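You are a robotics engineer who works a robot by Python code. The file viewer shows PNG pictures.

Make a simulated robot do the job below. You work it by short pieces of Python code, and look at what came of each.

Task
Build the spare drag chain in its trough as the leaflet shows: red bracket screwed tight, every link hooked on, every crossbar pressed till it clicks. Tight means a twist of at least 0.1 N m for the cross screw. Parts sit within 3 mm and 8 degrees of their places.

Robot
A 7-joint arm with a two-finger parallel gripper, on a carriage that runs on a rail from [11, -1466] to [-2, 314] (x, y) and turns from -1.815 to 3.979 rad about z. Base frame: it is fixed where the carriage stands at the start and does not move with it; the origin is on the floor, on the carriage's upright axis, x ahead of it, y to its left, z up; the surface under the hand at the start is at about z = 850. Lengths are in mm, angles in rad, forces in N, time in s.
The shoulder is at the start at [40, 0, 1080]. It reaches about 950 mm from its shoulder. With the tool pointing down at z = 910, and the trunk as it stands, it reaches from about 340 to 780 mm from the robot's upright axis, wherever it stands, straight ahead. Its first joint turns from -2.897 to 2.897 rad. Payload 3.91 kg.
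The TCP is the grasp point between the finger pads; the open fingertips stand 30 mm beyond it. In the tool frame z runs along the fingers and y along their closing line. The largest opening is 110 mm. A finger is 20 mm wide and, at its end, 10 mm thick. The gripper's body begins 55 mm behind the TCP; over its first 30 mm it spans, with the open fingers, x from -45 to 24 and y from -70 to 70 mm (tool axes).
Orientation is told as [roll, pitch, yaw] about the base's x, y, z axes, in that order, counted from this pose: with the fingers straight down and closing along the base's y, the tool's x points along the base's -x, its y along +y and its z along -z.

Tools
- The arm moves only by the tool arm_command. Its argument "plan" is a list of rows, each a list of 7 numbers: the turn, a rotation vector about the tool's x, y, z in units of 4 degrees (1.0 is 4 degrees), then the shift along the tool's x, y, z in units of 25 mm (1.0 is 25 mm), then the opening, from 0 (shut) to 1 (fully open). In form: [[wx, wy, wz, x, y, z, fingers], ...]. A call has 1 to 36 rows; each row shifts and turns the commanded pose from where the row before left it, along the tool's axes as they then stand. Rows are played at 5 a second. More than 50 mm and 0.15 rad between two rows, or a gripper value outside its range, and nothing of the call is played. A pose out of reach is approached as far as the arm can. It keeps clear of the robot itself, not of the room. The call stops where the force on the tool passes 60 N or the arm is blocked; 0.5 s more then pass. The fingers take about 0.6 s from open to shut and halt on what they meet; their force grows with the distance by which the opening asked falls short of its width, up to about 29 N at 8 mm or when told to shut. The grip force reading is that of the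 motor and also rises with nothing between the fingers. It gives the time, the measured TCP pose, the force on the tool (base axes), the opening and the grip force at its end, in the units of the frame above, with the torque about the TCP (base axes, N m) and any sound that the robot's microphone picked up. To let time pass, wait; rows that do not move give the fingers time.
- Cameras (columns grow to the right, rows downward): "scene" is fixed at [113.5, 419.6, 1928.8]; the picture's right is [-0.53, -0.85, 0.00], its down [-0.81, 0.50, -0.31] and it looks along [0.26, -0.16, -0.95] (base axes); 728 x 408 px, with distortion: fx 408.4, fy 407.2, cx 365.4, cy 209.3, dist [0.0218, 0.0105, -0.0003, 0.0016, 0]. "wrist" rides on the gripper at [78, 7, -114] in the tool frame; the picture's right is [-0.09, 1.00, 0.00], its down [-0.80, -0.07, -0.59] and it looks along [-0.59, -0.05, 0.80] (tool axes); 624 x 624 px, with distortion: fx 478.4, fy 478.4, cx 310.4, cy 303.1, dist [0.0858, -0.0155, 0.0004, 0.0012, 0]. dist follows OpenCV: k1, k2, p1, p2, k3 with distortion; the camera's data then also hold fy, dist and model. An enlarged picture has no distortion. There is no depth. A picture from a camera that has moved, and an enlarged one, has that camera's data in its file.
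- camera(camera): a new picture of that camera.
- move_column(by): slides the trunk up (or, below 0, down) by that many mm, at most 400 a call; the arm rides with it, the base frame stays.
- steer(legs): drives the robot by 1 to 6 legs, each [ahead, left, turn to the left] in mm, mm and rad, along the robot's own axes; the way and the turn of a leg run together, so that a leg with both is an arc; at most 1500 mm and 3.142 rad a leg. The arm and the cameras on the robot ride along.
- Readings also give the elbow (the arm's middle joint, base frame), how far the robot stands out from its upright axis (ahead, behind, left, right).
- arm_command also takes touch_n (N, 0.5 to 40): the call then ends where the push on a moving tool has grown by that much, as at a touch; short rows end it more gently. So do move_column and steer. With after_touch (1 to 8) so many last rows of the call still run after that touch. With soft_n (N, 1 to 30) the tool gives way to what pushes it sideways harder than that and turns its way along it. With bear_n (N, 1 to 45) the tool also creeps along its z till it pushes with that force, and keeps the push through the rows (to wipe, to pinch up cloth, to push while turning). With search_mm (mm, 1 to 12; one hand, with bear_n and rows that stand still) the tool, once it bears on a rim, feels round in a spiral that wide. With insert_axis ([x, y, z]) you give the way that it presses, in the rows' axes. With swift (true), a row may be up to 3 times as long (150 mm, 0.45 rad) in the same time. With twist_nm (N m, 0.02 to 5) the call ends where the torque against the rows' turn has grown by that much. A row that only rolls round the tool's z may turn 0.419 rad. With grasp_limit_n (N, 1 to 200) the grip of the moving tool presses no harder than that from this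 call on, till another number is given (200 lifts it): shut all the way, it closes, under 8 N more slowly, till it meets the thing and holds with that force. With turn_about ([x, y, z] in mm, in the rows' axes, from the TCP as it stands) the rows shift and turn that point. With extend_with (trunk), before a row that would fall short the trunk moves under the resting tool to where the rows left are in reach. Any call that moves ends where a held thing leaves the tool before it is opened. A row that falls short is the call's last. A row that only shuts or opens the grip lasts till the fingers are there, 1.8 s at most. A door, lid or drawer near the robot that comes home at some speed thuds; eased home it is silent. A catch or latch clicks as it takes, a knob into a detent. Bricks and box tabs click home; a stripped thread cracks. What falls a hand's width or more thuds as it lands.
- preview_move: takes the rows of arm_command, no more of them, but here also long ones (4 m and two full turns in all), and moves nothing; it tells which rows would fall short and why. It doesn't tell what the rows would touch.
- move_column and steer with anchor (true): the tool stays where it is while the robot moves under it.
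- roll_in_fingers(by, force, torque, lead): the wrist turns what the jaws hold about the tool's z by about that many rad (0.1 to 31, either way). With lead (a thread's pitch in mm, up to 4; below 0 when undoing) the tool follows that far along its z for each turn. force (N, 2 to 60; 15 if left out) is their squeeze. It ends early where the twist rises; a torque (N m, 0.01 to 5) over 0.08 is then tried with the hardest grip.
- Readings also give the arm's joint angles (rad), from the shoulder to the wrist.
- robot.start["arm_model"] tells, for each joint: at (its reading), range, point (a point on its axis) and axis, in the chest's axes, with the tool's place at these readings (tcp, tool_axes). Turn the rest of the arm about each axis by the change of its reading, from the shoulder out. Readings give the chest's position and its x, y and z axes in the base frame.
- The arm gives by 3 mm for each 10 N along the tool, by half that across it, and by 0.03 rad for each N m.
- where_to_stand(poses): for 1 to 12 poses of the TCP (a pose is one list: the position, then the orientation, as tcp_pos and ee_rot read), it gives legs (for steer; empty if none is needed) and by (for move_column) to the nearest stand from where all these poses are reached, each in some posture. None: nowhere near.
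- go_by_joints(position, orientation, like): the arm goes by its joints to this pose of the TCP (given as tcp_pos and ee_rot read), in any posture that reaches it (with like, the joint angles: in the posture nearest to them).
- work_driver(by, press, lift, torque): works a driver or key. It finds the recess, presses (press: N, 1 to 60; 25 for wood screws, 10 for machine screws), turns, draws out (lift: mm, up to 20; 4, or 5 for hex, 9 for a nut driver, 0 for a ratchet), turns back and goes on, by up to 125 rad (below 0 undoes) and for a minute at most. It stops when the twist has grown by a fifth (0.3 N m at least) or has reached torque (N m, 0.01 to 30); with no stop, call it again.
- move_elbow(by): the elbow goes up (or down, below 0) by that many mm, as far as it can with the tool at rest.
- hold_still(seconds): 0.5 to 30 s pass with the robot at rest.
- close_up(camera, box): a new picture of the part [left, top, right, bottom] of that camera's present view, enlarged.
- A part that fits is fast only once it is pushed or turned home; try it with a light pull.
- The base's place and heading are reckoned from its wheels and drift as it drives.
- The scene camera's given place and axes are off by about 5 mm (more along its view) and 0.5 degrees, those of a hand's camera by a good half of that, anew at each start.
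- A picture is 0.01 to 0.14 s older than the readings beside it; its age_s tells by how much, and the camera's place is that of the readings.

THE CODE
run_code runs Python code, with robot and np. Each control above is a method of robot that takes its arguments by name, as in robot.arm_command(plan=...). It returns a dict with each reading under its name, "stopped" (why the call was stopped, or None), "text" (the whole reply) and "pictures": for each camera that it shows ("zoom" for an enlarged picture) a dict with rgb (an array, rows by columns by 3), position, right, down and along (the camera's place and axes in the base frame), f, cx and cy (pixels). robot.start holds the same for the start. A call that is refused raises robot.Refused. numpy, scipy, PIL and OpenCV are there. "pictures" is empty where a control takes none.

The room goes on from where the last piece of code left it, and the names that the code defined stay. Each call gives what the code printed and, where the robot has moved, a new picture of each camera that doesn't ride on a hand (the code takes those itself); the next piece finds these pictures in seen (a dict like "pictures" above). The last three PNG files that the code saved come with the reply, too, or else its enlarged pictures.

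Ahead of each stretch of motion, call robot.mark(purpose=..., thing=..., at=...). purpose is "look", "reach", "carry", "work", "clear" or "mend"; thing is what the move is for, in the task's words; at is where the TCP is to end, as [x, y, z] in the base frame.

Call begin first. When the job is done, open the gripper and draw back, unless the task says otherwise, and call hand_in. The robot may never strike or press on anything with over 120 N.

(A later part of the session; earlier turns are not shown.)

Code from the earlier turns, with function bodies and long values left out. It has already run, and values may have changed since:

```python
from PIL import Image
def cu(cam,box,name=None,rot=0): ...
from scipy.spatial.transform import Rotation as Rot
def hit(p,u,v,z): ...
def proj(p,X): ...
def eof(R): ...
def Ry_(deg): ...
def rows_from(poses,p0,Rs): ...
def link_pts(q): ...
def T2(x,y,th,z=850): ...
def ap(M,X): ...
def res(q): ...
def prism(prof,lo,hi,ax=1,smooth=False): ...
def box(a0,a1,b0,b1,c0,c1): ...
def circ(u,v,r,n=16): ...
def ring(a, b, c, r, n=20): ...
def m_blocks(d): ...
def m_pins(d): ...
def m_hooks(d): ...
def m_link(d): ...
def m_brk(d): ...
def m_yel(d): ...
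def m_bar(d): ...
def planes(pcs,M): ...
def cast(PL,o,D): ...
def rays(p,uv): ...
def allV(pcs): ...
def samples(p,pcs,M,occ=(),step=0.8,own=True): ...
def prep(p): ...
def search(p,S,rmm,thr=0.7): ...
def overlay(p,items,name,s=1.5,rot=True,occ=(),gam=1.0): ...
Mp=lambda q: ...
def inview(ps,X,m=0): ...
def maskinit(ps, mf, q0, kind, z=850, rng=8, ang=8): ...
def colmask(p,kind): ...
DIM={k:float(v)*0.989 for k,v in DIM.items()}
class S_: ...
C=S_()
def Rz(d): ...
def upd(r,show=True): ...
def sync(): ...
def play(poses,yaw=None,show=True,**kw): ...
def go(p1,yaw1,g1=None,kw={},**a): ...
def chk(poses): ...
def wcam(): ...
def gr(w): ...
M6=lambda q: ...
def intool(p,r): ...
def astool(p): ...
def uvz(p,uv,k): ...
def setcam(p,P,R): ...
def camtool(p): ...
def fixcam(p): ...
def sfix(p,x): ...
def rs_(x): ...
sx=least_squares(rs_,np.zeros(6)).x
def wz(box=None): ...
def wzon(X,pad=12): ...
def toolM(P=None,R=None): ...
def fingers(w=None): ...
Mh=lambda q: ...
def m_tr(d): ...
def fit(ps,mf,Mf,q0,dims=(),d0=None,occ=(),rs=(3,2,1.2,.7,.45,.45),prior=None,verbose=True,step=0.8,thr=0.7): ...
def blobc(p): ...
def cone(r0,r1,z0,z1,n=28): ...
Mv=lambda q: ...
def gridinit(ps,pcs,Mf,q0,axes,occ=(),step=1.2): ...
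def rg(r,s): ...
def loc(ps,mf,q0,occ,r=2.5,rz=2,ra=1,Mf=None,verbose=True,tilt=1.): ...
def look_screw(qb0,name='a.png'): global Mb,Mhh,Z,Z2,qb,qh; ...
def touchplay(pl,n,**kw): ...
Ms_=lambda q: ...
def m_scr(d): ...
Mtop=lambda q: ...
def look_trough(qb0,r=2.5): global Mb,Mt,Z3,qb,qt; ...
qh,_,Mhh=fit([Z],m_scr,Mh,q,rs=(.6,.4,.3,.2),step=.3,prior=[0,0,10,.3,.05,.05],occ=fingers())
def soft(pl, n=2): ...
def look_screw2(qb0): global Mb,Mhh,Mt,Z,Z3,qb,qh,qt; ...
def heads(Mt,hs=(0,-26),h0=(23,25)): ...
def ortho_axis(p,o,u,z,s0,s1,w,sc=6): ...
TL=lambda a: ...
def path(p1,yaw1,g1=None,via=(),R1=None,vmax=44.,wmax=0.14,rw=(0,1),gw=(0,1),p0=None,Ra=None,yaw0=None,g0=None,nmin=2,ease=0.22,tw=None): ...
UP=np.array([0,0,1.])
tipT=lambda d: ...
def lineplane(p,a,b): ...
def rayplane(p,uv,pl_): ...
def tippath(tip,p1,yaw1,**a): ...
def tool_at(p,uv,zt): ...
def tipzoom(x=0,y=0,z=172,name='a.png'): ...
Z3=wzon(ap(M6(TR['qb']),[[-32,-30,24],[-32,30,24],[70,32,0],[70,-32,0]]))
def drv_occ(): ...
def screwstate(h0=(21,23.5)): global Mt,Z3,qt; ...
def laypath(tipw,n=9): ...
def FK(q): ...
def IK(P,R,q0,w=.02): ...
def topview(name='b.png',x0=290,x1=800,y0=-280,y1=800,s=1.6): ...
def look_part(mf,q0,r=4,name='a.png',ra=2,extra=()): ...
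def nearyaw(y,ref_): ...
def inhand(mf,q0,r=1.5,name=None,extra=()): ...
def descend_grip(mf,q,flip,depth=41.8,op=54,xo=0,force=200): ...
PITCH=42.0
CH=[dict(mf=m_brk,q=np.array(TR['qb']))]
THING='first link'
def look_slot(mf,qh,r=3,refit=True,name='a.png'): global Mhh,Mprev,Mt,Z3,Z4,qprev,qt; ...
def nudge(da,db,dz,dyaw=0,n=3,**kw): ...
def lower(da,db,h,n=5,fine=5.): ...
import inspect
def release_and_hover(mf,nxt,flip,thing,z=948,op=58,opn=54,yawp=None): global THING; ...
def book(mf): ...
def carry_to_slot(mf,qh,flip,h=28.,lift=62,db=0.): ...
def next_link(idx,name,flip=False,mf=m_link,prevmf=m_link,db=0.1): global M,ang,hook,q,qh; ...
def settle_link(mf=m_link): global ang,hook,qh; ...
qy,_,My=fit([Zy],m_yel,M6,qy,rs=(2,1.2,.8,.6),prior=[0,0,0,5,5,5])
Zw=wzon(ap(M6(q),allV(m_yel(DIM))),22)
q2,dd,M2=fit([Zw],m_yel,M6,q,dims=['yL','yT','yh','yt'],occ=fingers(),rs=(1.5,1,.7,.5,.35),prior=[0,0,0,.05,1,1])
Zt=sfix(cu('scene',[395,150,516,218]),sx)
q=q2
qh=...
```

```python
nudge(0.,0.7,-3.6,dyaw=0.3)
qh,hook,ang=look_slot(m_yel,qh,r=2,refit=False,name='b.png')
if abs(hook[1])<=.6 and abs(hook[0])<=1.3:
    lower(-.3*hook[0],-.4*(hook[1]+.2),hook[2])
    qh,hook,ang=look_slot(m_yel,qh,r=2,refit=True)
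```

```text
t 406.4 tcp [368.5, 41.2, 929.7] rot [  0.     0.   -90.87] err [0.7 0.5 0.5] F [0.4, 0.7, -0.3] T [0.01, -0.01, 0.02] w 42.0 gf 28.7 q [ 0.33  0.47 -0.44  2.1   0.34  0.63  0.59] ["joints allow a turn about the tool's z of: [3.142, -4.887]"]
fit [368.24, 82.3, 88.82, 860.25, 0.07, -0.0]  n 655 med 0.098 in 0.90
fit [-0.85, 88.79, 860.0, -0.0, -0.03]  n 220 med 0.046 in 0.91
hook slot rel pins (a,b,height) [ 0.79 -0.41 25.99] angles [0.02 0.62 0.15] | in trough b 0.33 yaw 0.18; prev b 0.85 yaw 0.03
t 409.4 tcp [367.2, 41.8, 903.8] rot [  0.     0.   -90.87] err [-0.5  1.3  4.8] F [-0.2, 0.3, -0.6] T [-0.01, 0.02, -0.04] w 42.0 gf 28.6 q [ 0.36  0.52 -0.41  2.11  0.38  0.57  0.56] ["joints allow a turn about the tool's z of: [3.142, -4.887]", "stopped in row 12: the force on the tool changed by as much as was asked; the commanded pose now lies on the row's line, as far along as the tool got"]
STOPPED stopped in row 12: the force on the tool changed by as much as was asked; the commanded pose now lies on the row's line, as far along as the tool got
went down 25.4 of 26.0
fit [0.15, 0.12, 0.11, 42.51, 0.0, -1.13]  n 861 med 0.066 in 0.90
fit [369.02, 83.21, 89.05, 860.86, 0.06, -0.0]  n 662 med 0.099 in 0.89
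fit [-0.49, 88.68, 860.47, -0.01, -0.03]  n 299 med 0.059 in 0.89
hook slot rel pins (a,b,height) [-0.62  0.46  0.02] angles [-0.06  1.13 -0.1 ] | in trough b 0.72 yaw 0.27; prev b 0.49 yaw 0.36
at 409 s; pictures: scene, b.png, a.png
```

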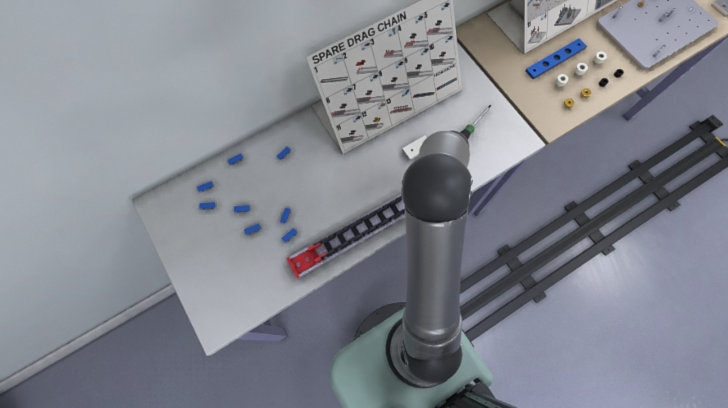

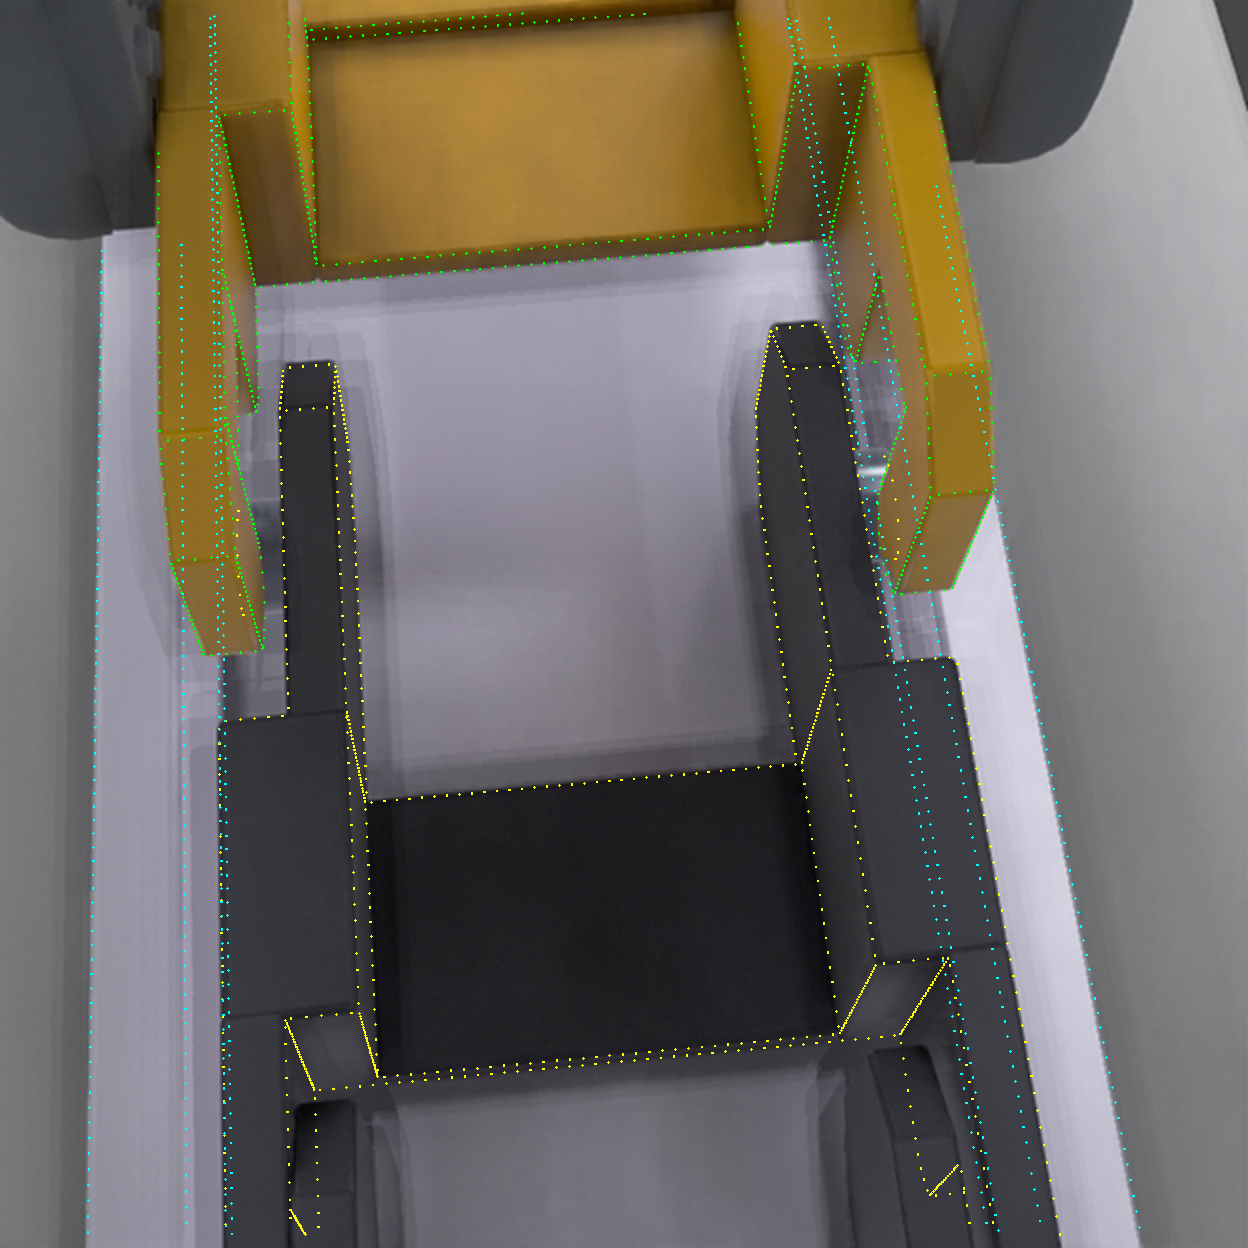

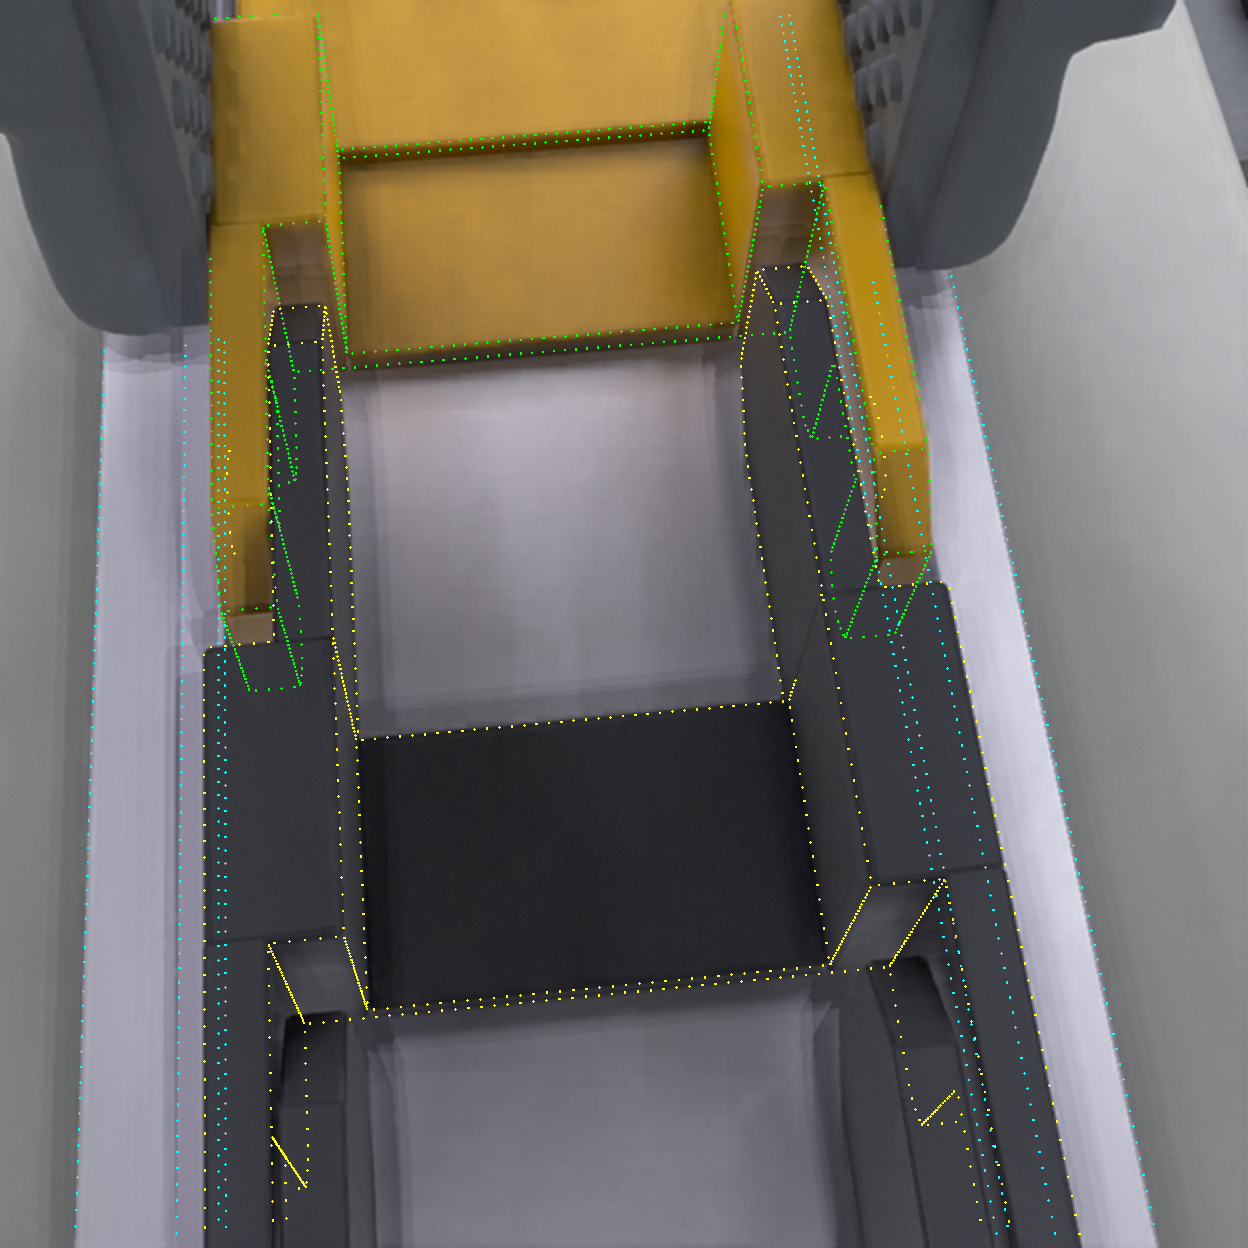

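```python
Sn=sfix(robot.camera(camera='scene')['pictures']['scene'],sx)
Za=sfix(cu('scene',[0,230,260,376]),sx);Image.fromarray(np.asarray(Za['rgb'])).resize((1456,818),Image.BICUBIC).save('a.png')
Zb=sfix(cu('scene',[110,90,350,225]),sx);Image.fromarray(np.asarray(Zb['rgb'])).resize((1456,818),Image.BICUBIC).save('b.png')
Image.fromarray(np.asarray(Sn['rgb'])).resize((1456,816),Image.BICUBIC).save('c.png')
```

```text
at 409 s; pictures: a.png, b.png, c.png
```

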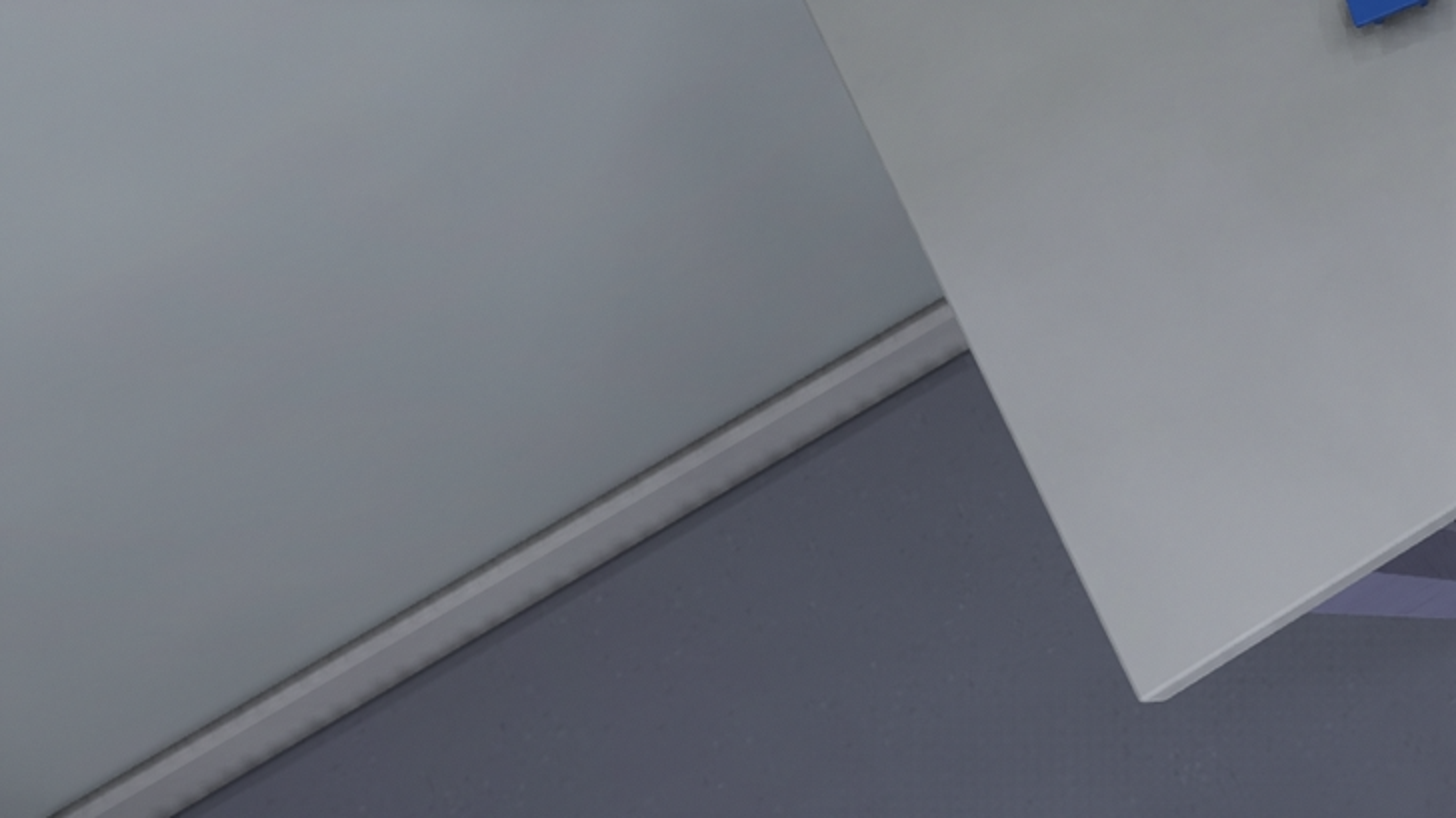

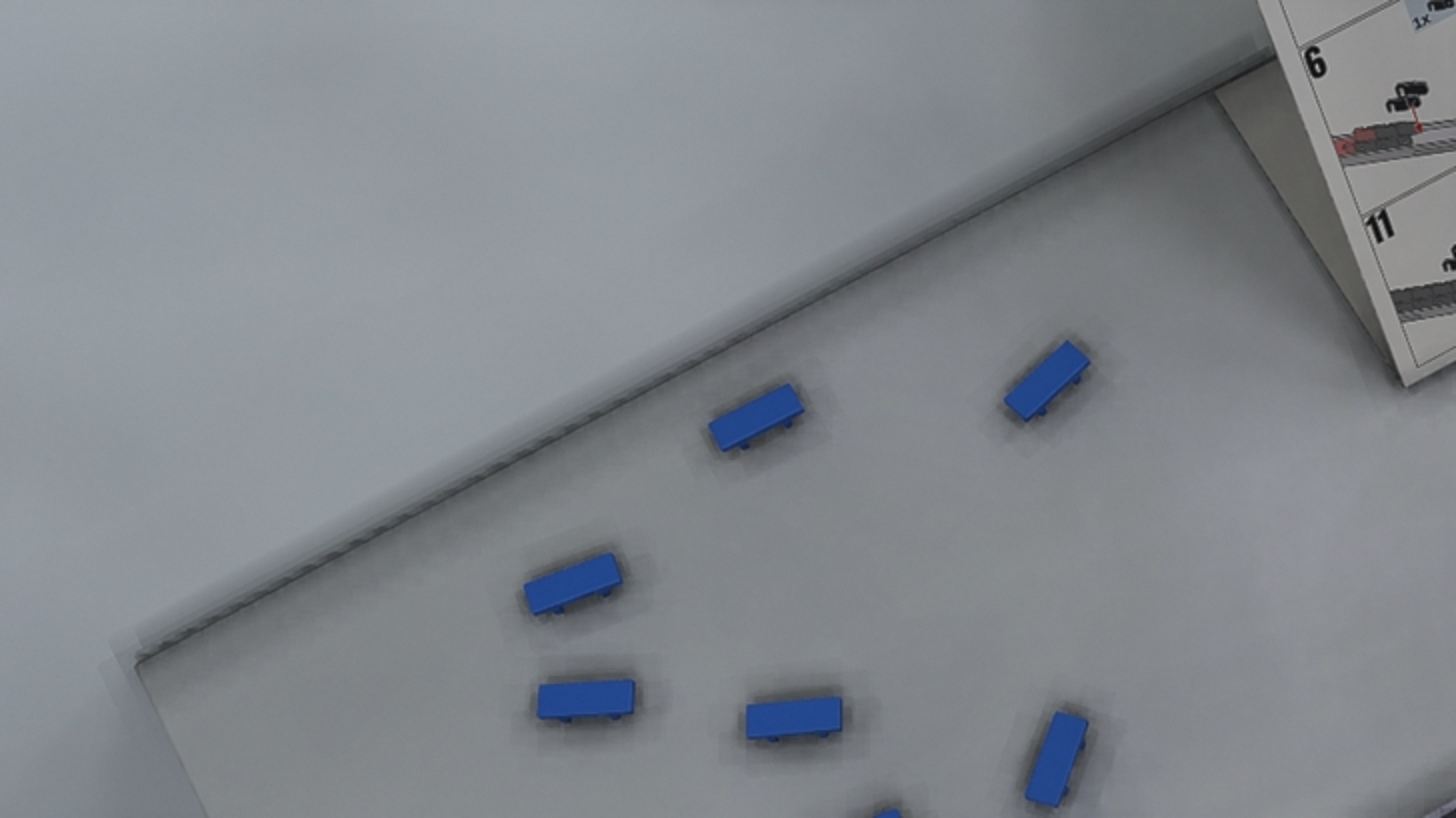

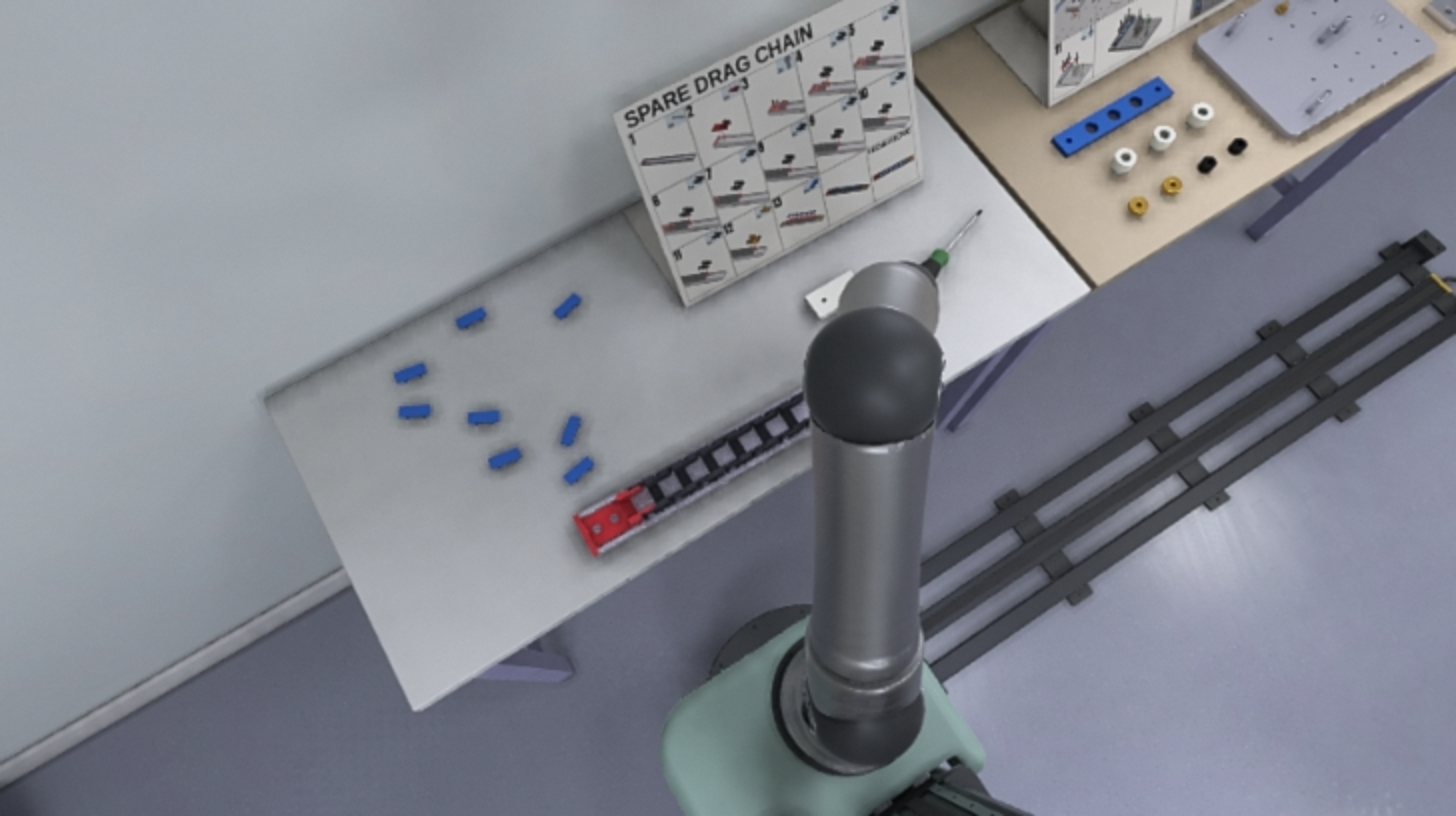

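```python
for uv in [(178,816),(970,350)]: print('skirting foot',hit(Za,uv[0]/2,uv[1]/2,0).round(1))
for z in (60,80,100):
    print(z,[hit(Za,u/2,v/2,z).round(1) for u,v in [(50,816),(945,299),(85,816),(953,314)]])
for uv in [(135,666),(700,365),(1275,60)]: print('table back',hit(Zb,uv[0]/2,uv[1]/2,850.3).round(1))
BR0=[(463.5,447.5,11),(519.5,430,42),(533,526,-5),(602,524,-25),(660,601,-28),(716,582,-8),(747,472,0),(691,345,16)]
BR=[];ims=[]
for b in BR0:
    u,v=proj(Sn,np.array([[b[0],b[1],856.]]))[0];Z=sfix(cu('scene',[int(u-60),int(v-34),int(u+61),int(v+34)]),sx)
    qq=gridinit([Z],m_bar(DIM),M6,[*b,850.3,0,0],{0:rg(6,1),1:rg(6,1),2:rg(6,2)},())
    qq,_,Mq=fit([Z],m_bar,M6,qq,rs=(1.5,1.,.8,.6),prior=[0,0,0,5,5,5]);BR.append(qq[:3])
    ims.append(overlay(Z,[(m_bar(DIM),Mq)],None,s=1.5,rot=False).crop((396,156,696,456)))
W_=Image.new('RGB',(1200,600))
for i,im in enumerate(ims): W_.paste(im,(300*(i%4),300*(i//4)))
W_.save('a.png')
```

```text
skirting foot [ 775.8 1722.9    0. ]
skirting foot [ 780.8 1048.6    0. ]
60 [array([ 806.7, 1765.2,   60. ]), array([ 808.7, 1029.7,   60. ]), array([ 792.6, 1742.5,   60. ]), array([ 794. , 1029.1,   60. ])]
80 [array([ 799.3, 1750.8,   80. ]), array([ 801.2, 1023.2,   80. ]), array([ 785.3, 1728.4,   80. ]), array([ 786.7, 1022.5,   80. ])]
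100 [array([ 791.8, 1736.4,  100. ]), array([ 793.7, 1016.6,  100. ]), array([ 778. , 1714.2,  100. ]), array([ 779.4, 1016. ,  100. ])]
table back [787.9 772.  850.3]
table back [788.8 481.9 850.3]
table back [789.1 161.1 850.3]
fit [462.85, 447.64, 10.98, 850.3, -0.0, -0.01]  n 247 med 0.101 in 0.69
fit [518.26, 430.45, 42.08, 850.3, -0.0, -0.0]  n 253 med 0.346 in 0.43
fit [531.3, 524.57, -8.55, 850.3, 0.0, -0.0]  n 226 med 0.157 in 0.59
fit [599.35, 522.53, -26.52, 850.3, 0.0, -0.0]  n 255 med 0.369 in 0.41
fit [658.02, 599.46, -28.43, 850.3, -0.01, -0.0]  n 218 med 0.201 in 0.50
fit [713.11, 580.5, -9.26, 850.3, 0.0, -0.01]  n 261 med 0.196 in 0.50
fit [744.53, 470.57, -1.75, 850.3, 0.0, -0.01]  n 263 med 0.147 in 0.58
fit [687.91, 344.19, 15.71, 850.3, -0.0, -0.01]  n 261 med 0.182 in 0.53
at 409 s; pictures: a.png
```

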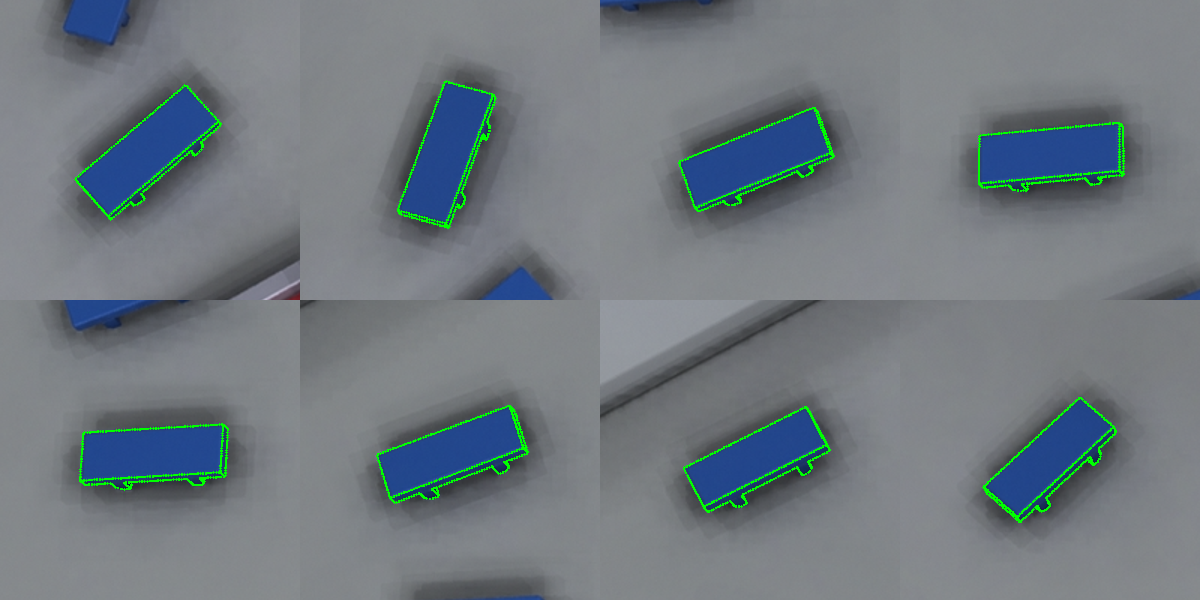

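```python
book(m_yel)
def yaw180(y,ref): return y+180*round((ref-y)/180)
def leave_and_hover(tgt,yaw,thing,opn,op,lift=55,R1=None,npre=3,at=None,top=None):
    global THING
    robot.mark(purpose='clear',thing=THING,at=(C.p+UP*40).tolist())
    p0=C.p.copy();THING=thing;tgt=np.array(tgt,float)
    pl=soft(path(tgt,yaw,gr(op),via=[p0+UP*lift,np.r_[tgt[:2],tgt[2]+25 if top is None else top]],rw=(.15,.92),g0=gr(opn),gw=(.3,.8),R1=R1))
    r=robot.preview_move(plan=rows_from(pl,C.p,C.R));assert 'every row' in r['text'],r['text']
    if npre: play([(p0,C.R,gr(opn))]*npre,show=False)
    robot.mark(purpose='reach',thing=THING,at=at or [float(tgt[0]),float(tgt[1]),883.6])
    return play(pl,yaw)
b=BR[0]
leave_and_hover([b[0],b[1],928],b[2]-90,'first crossbar',54,34,lift=62,top=965)
q,M=look_part(m_bar,[*b,850.3,0,0],name='b.png')
Zt=sfix(cu('scene',[395,150,516,218]),sx)
Image.fromarray(np.asarray(Zt['rgb'])).resize((1456,818),Image.BICUBIC).save('a.png')
```

```text
booked [367.81  40.62 861.29] 88.95
t 413.4 tcp [462.0, 447.2, 928.1] rot [ -0.06  -0.11 -78.95] err [-0.8 -0.4  0.1] F [-1.3, -0.3, 0.0] T [0.01, -0.01, 0.02] w 34.2 gf 0.0 q [-0.52  0.48 -0.27  2.06  0.21  0.63  1.49] ["joints allow a turn about the tool's z of: [2.269, -5.585]"]
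fit [462.85, 450.1, 10.97, 850.94, 0.18, 0.03]  n 145 med 0.064 in 0.95
at 413 s; pictures: scene, b.png, a.png
```

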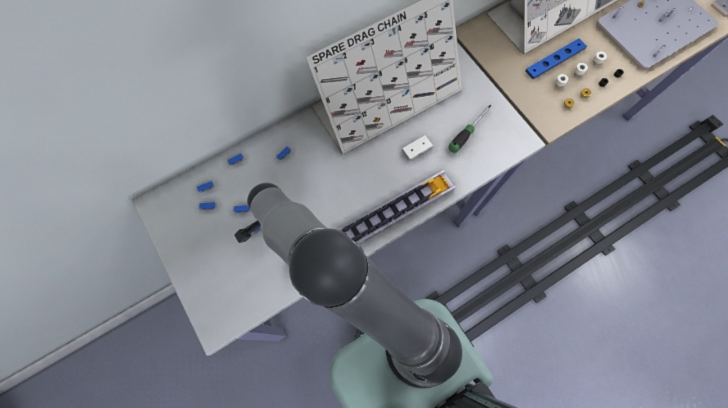

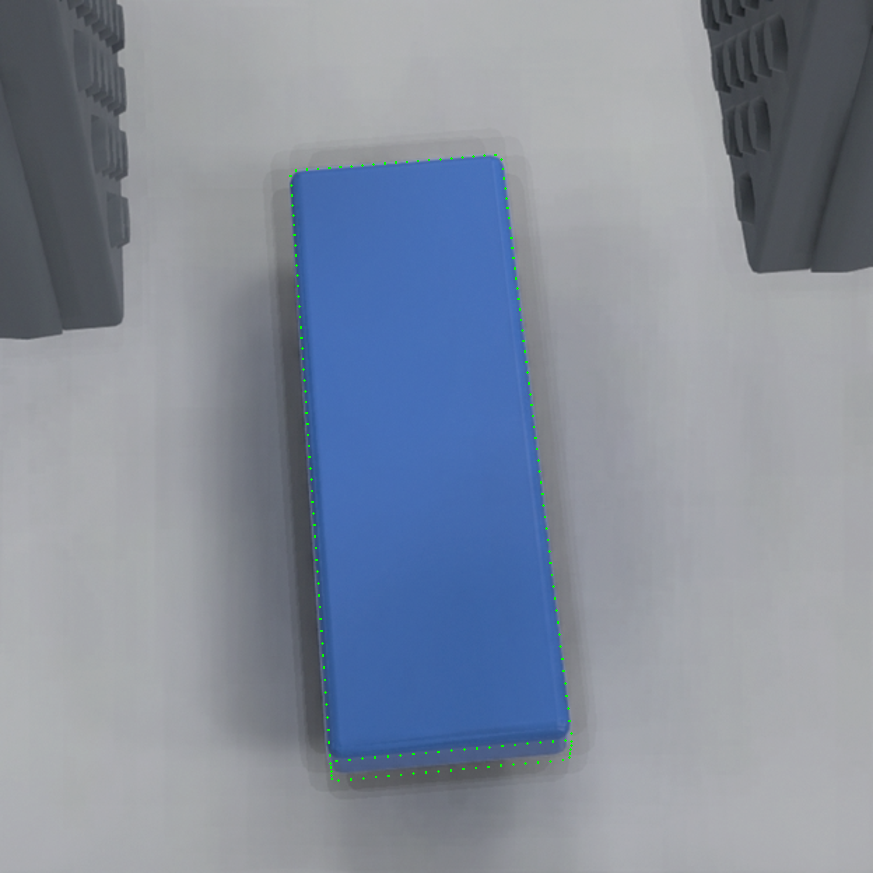

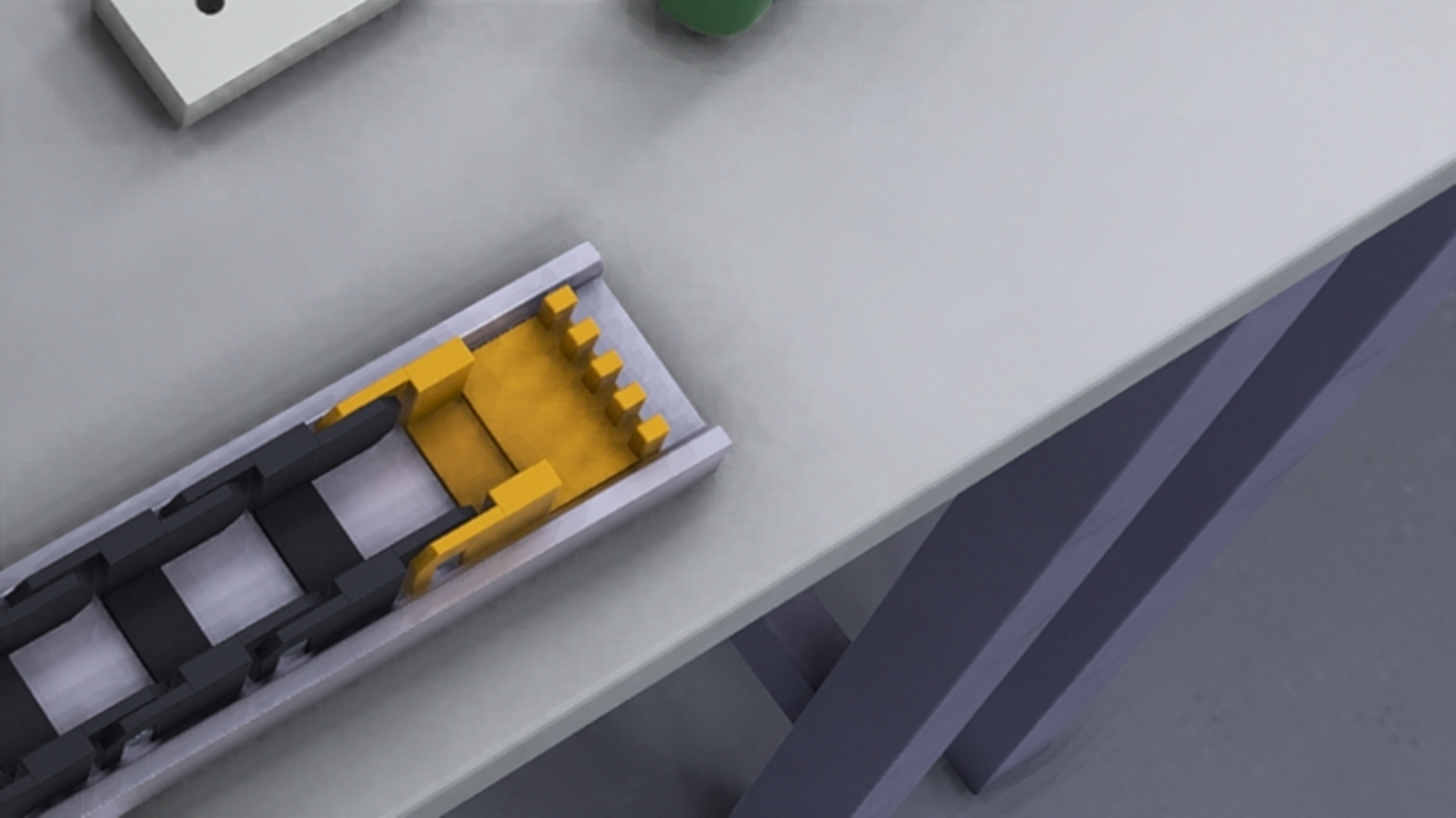

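```python
def m_bar(d):
    w=d['cW']/2;z0=d['cH']-d['cT'];z1=d['cH'];c=d['cc']
    o=[prism([(-w+c,z0),(w-c,z0),(w,z0+c),(w,z1-c),(w-c,z1),(-w+c,z1),(-w,z1-c),(-w,z0+c)],-d['cL']/2,d['cL']/2,ax=0)]
    for s in(1,-1):
        o.append(prism([(s*d['lo'],d['cH']-d['cT']),(s*d['lo'],d['lc']*1.3),(s*(d['lo']-d['lc']),0),(s*(d['lo']-d['lt']),0),(s*(d['lo']-d['lt']),d['cH']-d['cT'])],-d['lL']/2+.1,d['lL']/2-.1,ax=0))
    return o
DIM['cc']=0.5
Zw=wzon(ap(M6(q),allV(m_bar(DIM))),12)
q2,dd,M2=fit([Zw],m_bar,M6,[q[0],q[1]-.6,q[2],850.0,0,0],dims=['cc','cL'],occ=fingers(),rs=(1,.7,.5,.35,.3),prior=[0,0,0,.05,3,3],step=.4)
overlay(Zw,[(m_bar(dd),M2)],'b.png',s=2)
```

```text
fit [462.99, 449.66, 10.79, 850.44, -0.0, 0.0] {'cc': 0.31, 'cL': 15.9} n 409 med 0.030 in 1.00
at 413 s; pictures: b.png
```

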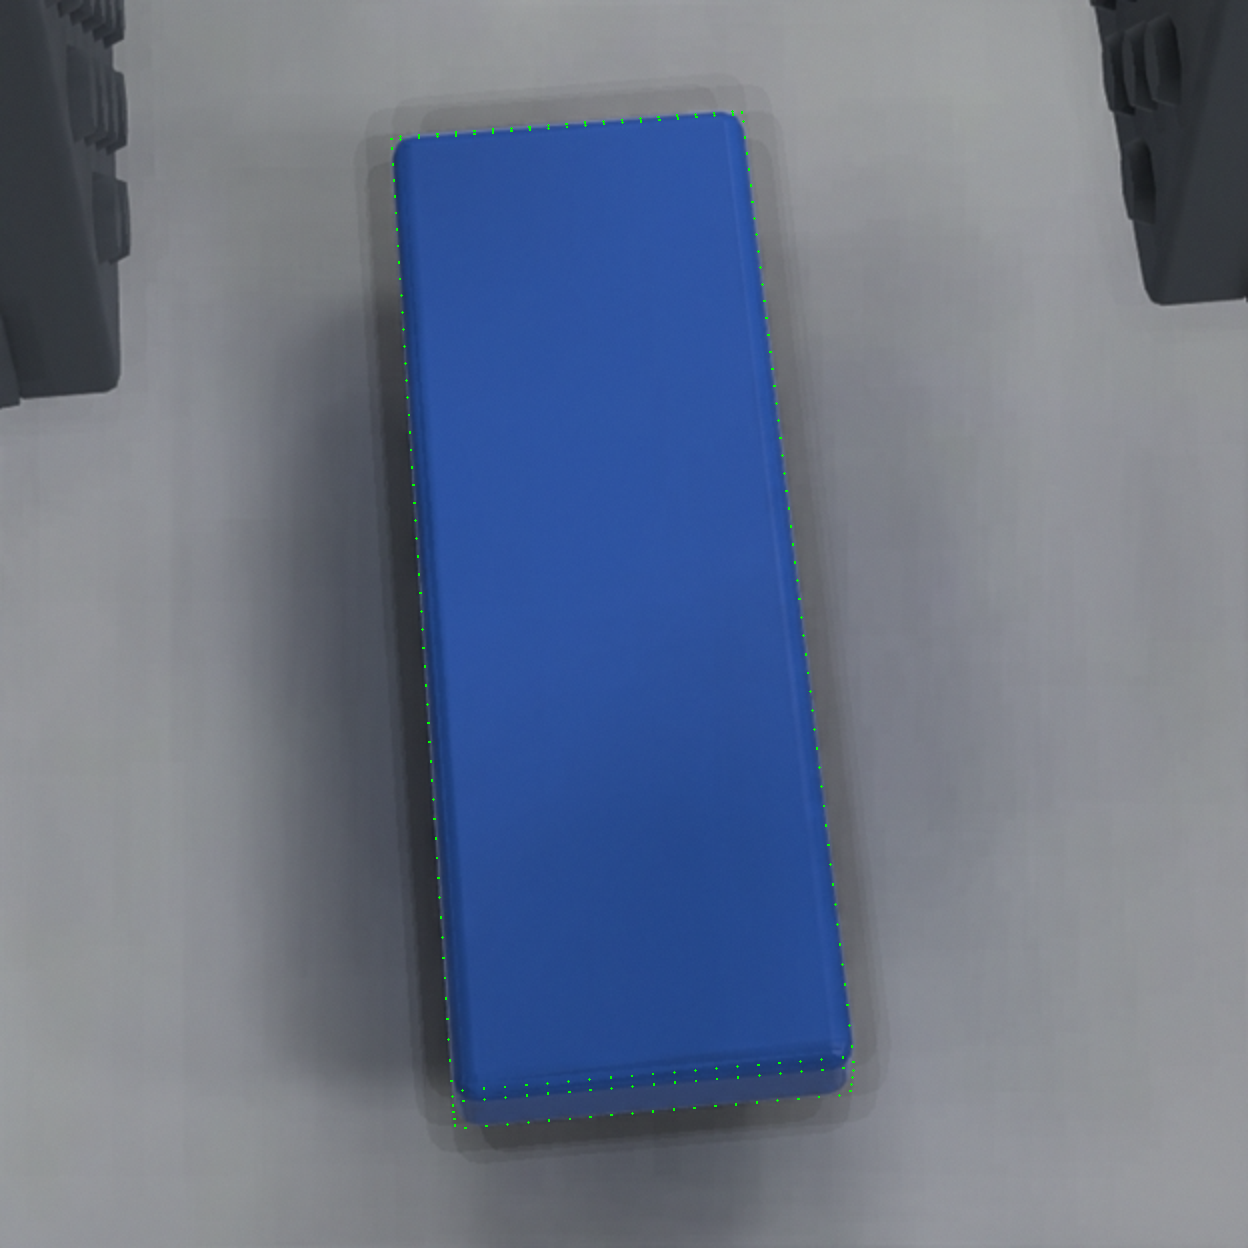

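```python
DIM.update(cL=15.88,lL=15.88,cc=0.35)
def bar_inhand(q0,r=1.5,name=None,extra=(),tilt=.5):
    Z=wzon(ap(Mh(q0),allV(m_bar(DIM))),10);occ=fingers()+list(extra)
    q=gridinit([Z],m_bar(DIM),Mh,q0,{0:rg(r,.25),1:rg(min(r,2),.25),3:rg(r,.5)},occ,step=.6)
    q,_,M=fit([Z],m_bar,Mh,q,occ=occ,rs=(.7,.5,.35,.3),prior=[0,0,0,0.03,tilt,tilt],step=.4)
    if name: overlay(Z,[(m_bar(DIM),M)],name,s=1.4,occ=occ,gam=.75)
    return q,M
def bar_grip(q,depth=33.4,op=26):
    yaw=yaw180(q[2]+90,C.yaw);tgt=np.array([q[0],q[1],np.clip(q[3],849.5,851)+depth]);h=C.p[2]-tgt[2]
    play(soft(path(tgt,yaw,gr(op),via=[tgt+UP*h*.65],vmax=18,gw=(0,.4),rw=(0,.6))),yaw)
    qh,M=bar_inhand([0,0,90,depth,0,0],r=2.5,name='b.png')
    if not(fit.q[0]>150 and fit.q[2]>.7 and abs(qh[1])<2.6 and abs(qh[0])<3 and 30.7<qh[3]<35.3): print('NOT AS EXPECTED');return None
    play([(C.p,C.R,0.)]);qh[1]=.1;qh[2]=90
    return qh
LTOP=860.7+23.54
def bar_carry(qh,k,h=6.,lift=58):
    lq=CH[k]['q'];yaw=yaw180(lq[2]+qh[2],C.yaw) if False else lq[2]-90+(qh[2]-90)
    tgt=np.array([lq[0],lq[1],LTOP+h+qh[3]])-Ry_(yaw)@np.array([qh[0],qh[1],0])
    pl=soft(path(tgt,yaw,via=[C.p+UP*lift,np.r_[tgt[:2],max(tgt[2]+22,C.p[2]+lift)]],rw=(.1,.9)))
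    r=robot.preview_move(plan=rows_from(pl,C.p,C.R));assert 'every row' in r['text'],r['text']
    robot.mark(purpose='carry',thing=THING,at=(tgt-UP*(h+6.1)).tolist())
    return play(pl,yaw)
def look_link(qh,k,r=3,refit=True,name='a.png',rb=1.):
    global Mhh,Mprev,qprev,Z3
    lq=np.r_[CH[k]['q'][:4],0,0]
    if refit: qh,Mhh=bar_inhand(qh,r=rb)
    else: Mhh=Mh(qh)
    Z3=wzon(np.vstack([ap(M6(lq),[[a,b,c] for a in(-32,32) for b in(-24,24) for c in(0,24)]),ap(Mhh,allV(m_bar(DIM)))]),6)
    def nb(M):
        o=planes(CH[k-1]['mf'](DIM),M@T2(PITCH,0,0,0))+planes(CH[k+1]['mf'](DIM),M@T2(-PITCH,0,0,0))
        for j in (k-1,k+1):
            if CH[j].get('bar'): o+=planes(m_bar(DIM),M@T2((k-j)*PITCH,0,0,DIM['H']-6.13))
        return o+planes(m_tr(DIM)[4:],M@T2(48.7+PITCH*k,0,0,-10))
    occ=fingers()+planes(m_bar(DIM),Mhh)+nb(M6(lq))
    qprev,_,Mprev=loc([Z3],m_link,lq,occ,r=r,rz=2,ra=1,tilt=3)
    rel=np.linalg.inv(Mprev)@Mhh;pos=rel[:3,3]-[0,0,DIM['H']];ang=Rot.from_matrix(rel[:3,:3]).as_euler('xyz',degrees=True);ang[2]=(ang[2]+90)%180-90
    print('bar rel link (a,b,leg tips over block top; home=-6.1)',pos.round(2),'angles',ang.round(2))
    if name: overlay(Z3,[(m_bar(DIM),Mhh),(m_link(DIM),Mprev)],name,s=2,occ=fingers()+nb(Mprev),gam=.7)
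    return qh,pos,ang
qh=bar_grip(q2)
if qh is not None:
    bar_carry(qh,1)
    qh,pos,ang=look_link(qh,1)
```

```text
t 414.8 tcp [462.9, 449.6, 884.1] rot [ -0.06  -0.11 -78.95] err [-0.1 -0.1  0.3] F [0.4, -0.5, -0.1] T [0.04, 0.02, 0.02] w 25.8 gf 0.0 q [-0.49  0.57 -0.24  2.06  0.25  0.53  1.46] ["joints allow a turn about the tool's z of: [2.269, -5.585]"]
fit [-0.27, -1.2, 90.19, 33.72, -0.17, -0.16]  n 420 med 0.031 in 0.99
t 415.4 tcp [462.9, 449.5, 884.2] rot [  0.     0.06 -79.53] err [-0.1 -0.2  0.4] F [-0.3, 0.2, 0.5] T [0.01, 0.0, 0.01] w 15.5 gf 29.4 q [-0.5   0.57 -0.24  2.06  0.25  0.53  1.47] ['mean force: [-0.23, 0.23, 0.54]', "joints allow a turn about the tool's z of: [2.269, -5.585]"]
t 418.7 tcp [375.9, 375.6, 923.9] rot [-0.23 -0.23 -1.09] err [ 0.   0.6 -0.1] F [0.3, 0.7, 0.3] T [-0.01, 0.02, -0.01] w 15.5 gf 29.0 q [-0.16  0.3   0.01  2.38 -0.02  0.47  0.21] ["joints allow a turn about the tool's z of: [3.84, -4.363]"]
fit [-0.4, 0.21, 90.04, 33.76, -0.48, -0.11]  n 278 med 0.024 in 0.98
fit [375.32, 375.16, 88.32, 862.51, -0.01, -0.0]  n 219 med 0.050 in 0.89
bar rel link (a,b,leg tips over block top; home=-6.1) [ 0.08 -0.99  4.15] angles [-0.47  0.11  0.61]
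at 419 s; pictures: scene, b.png, a.png
```

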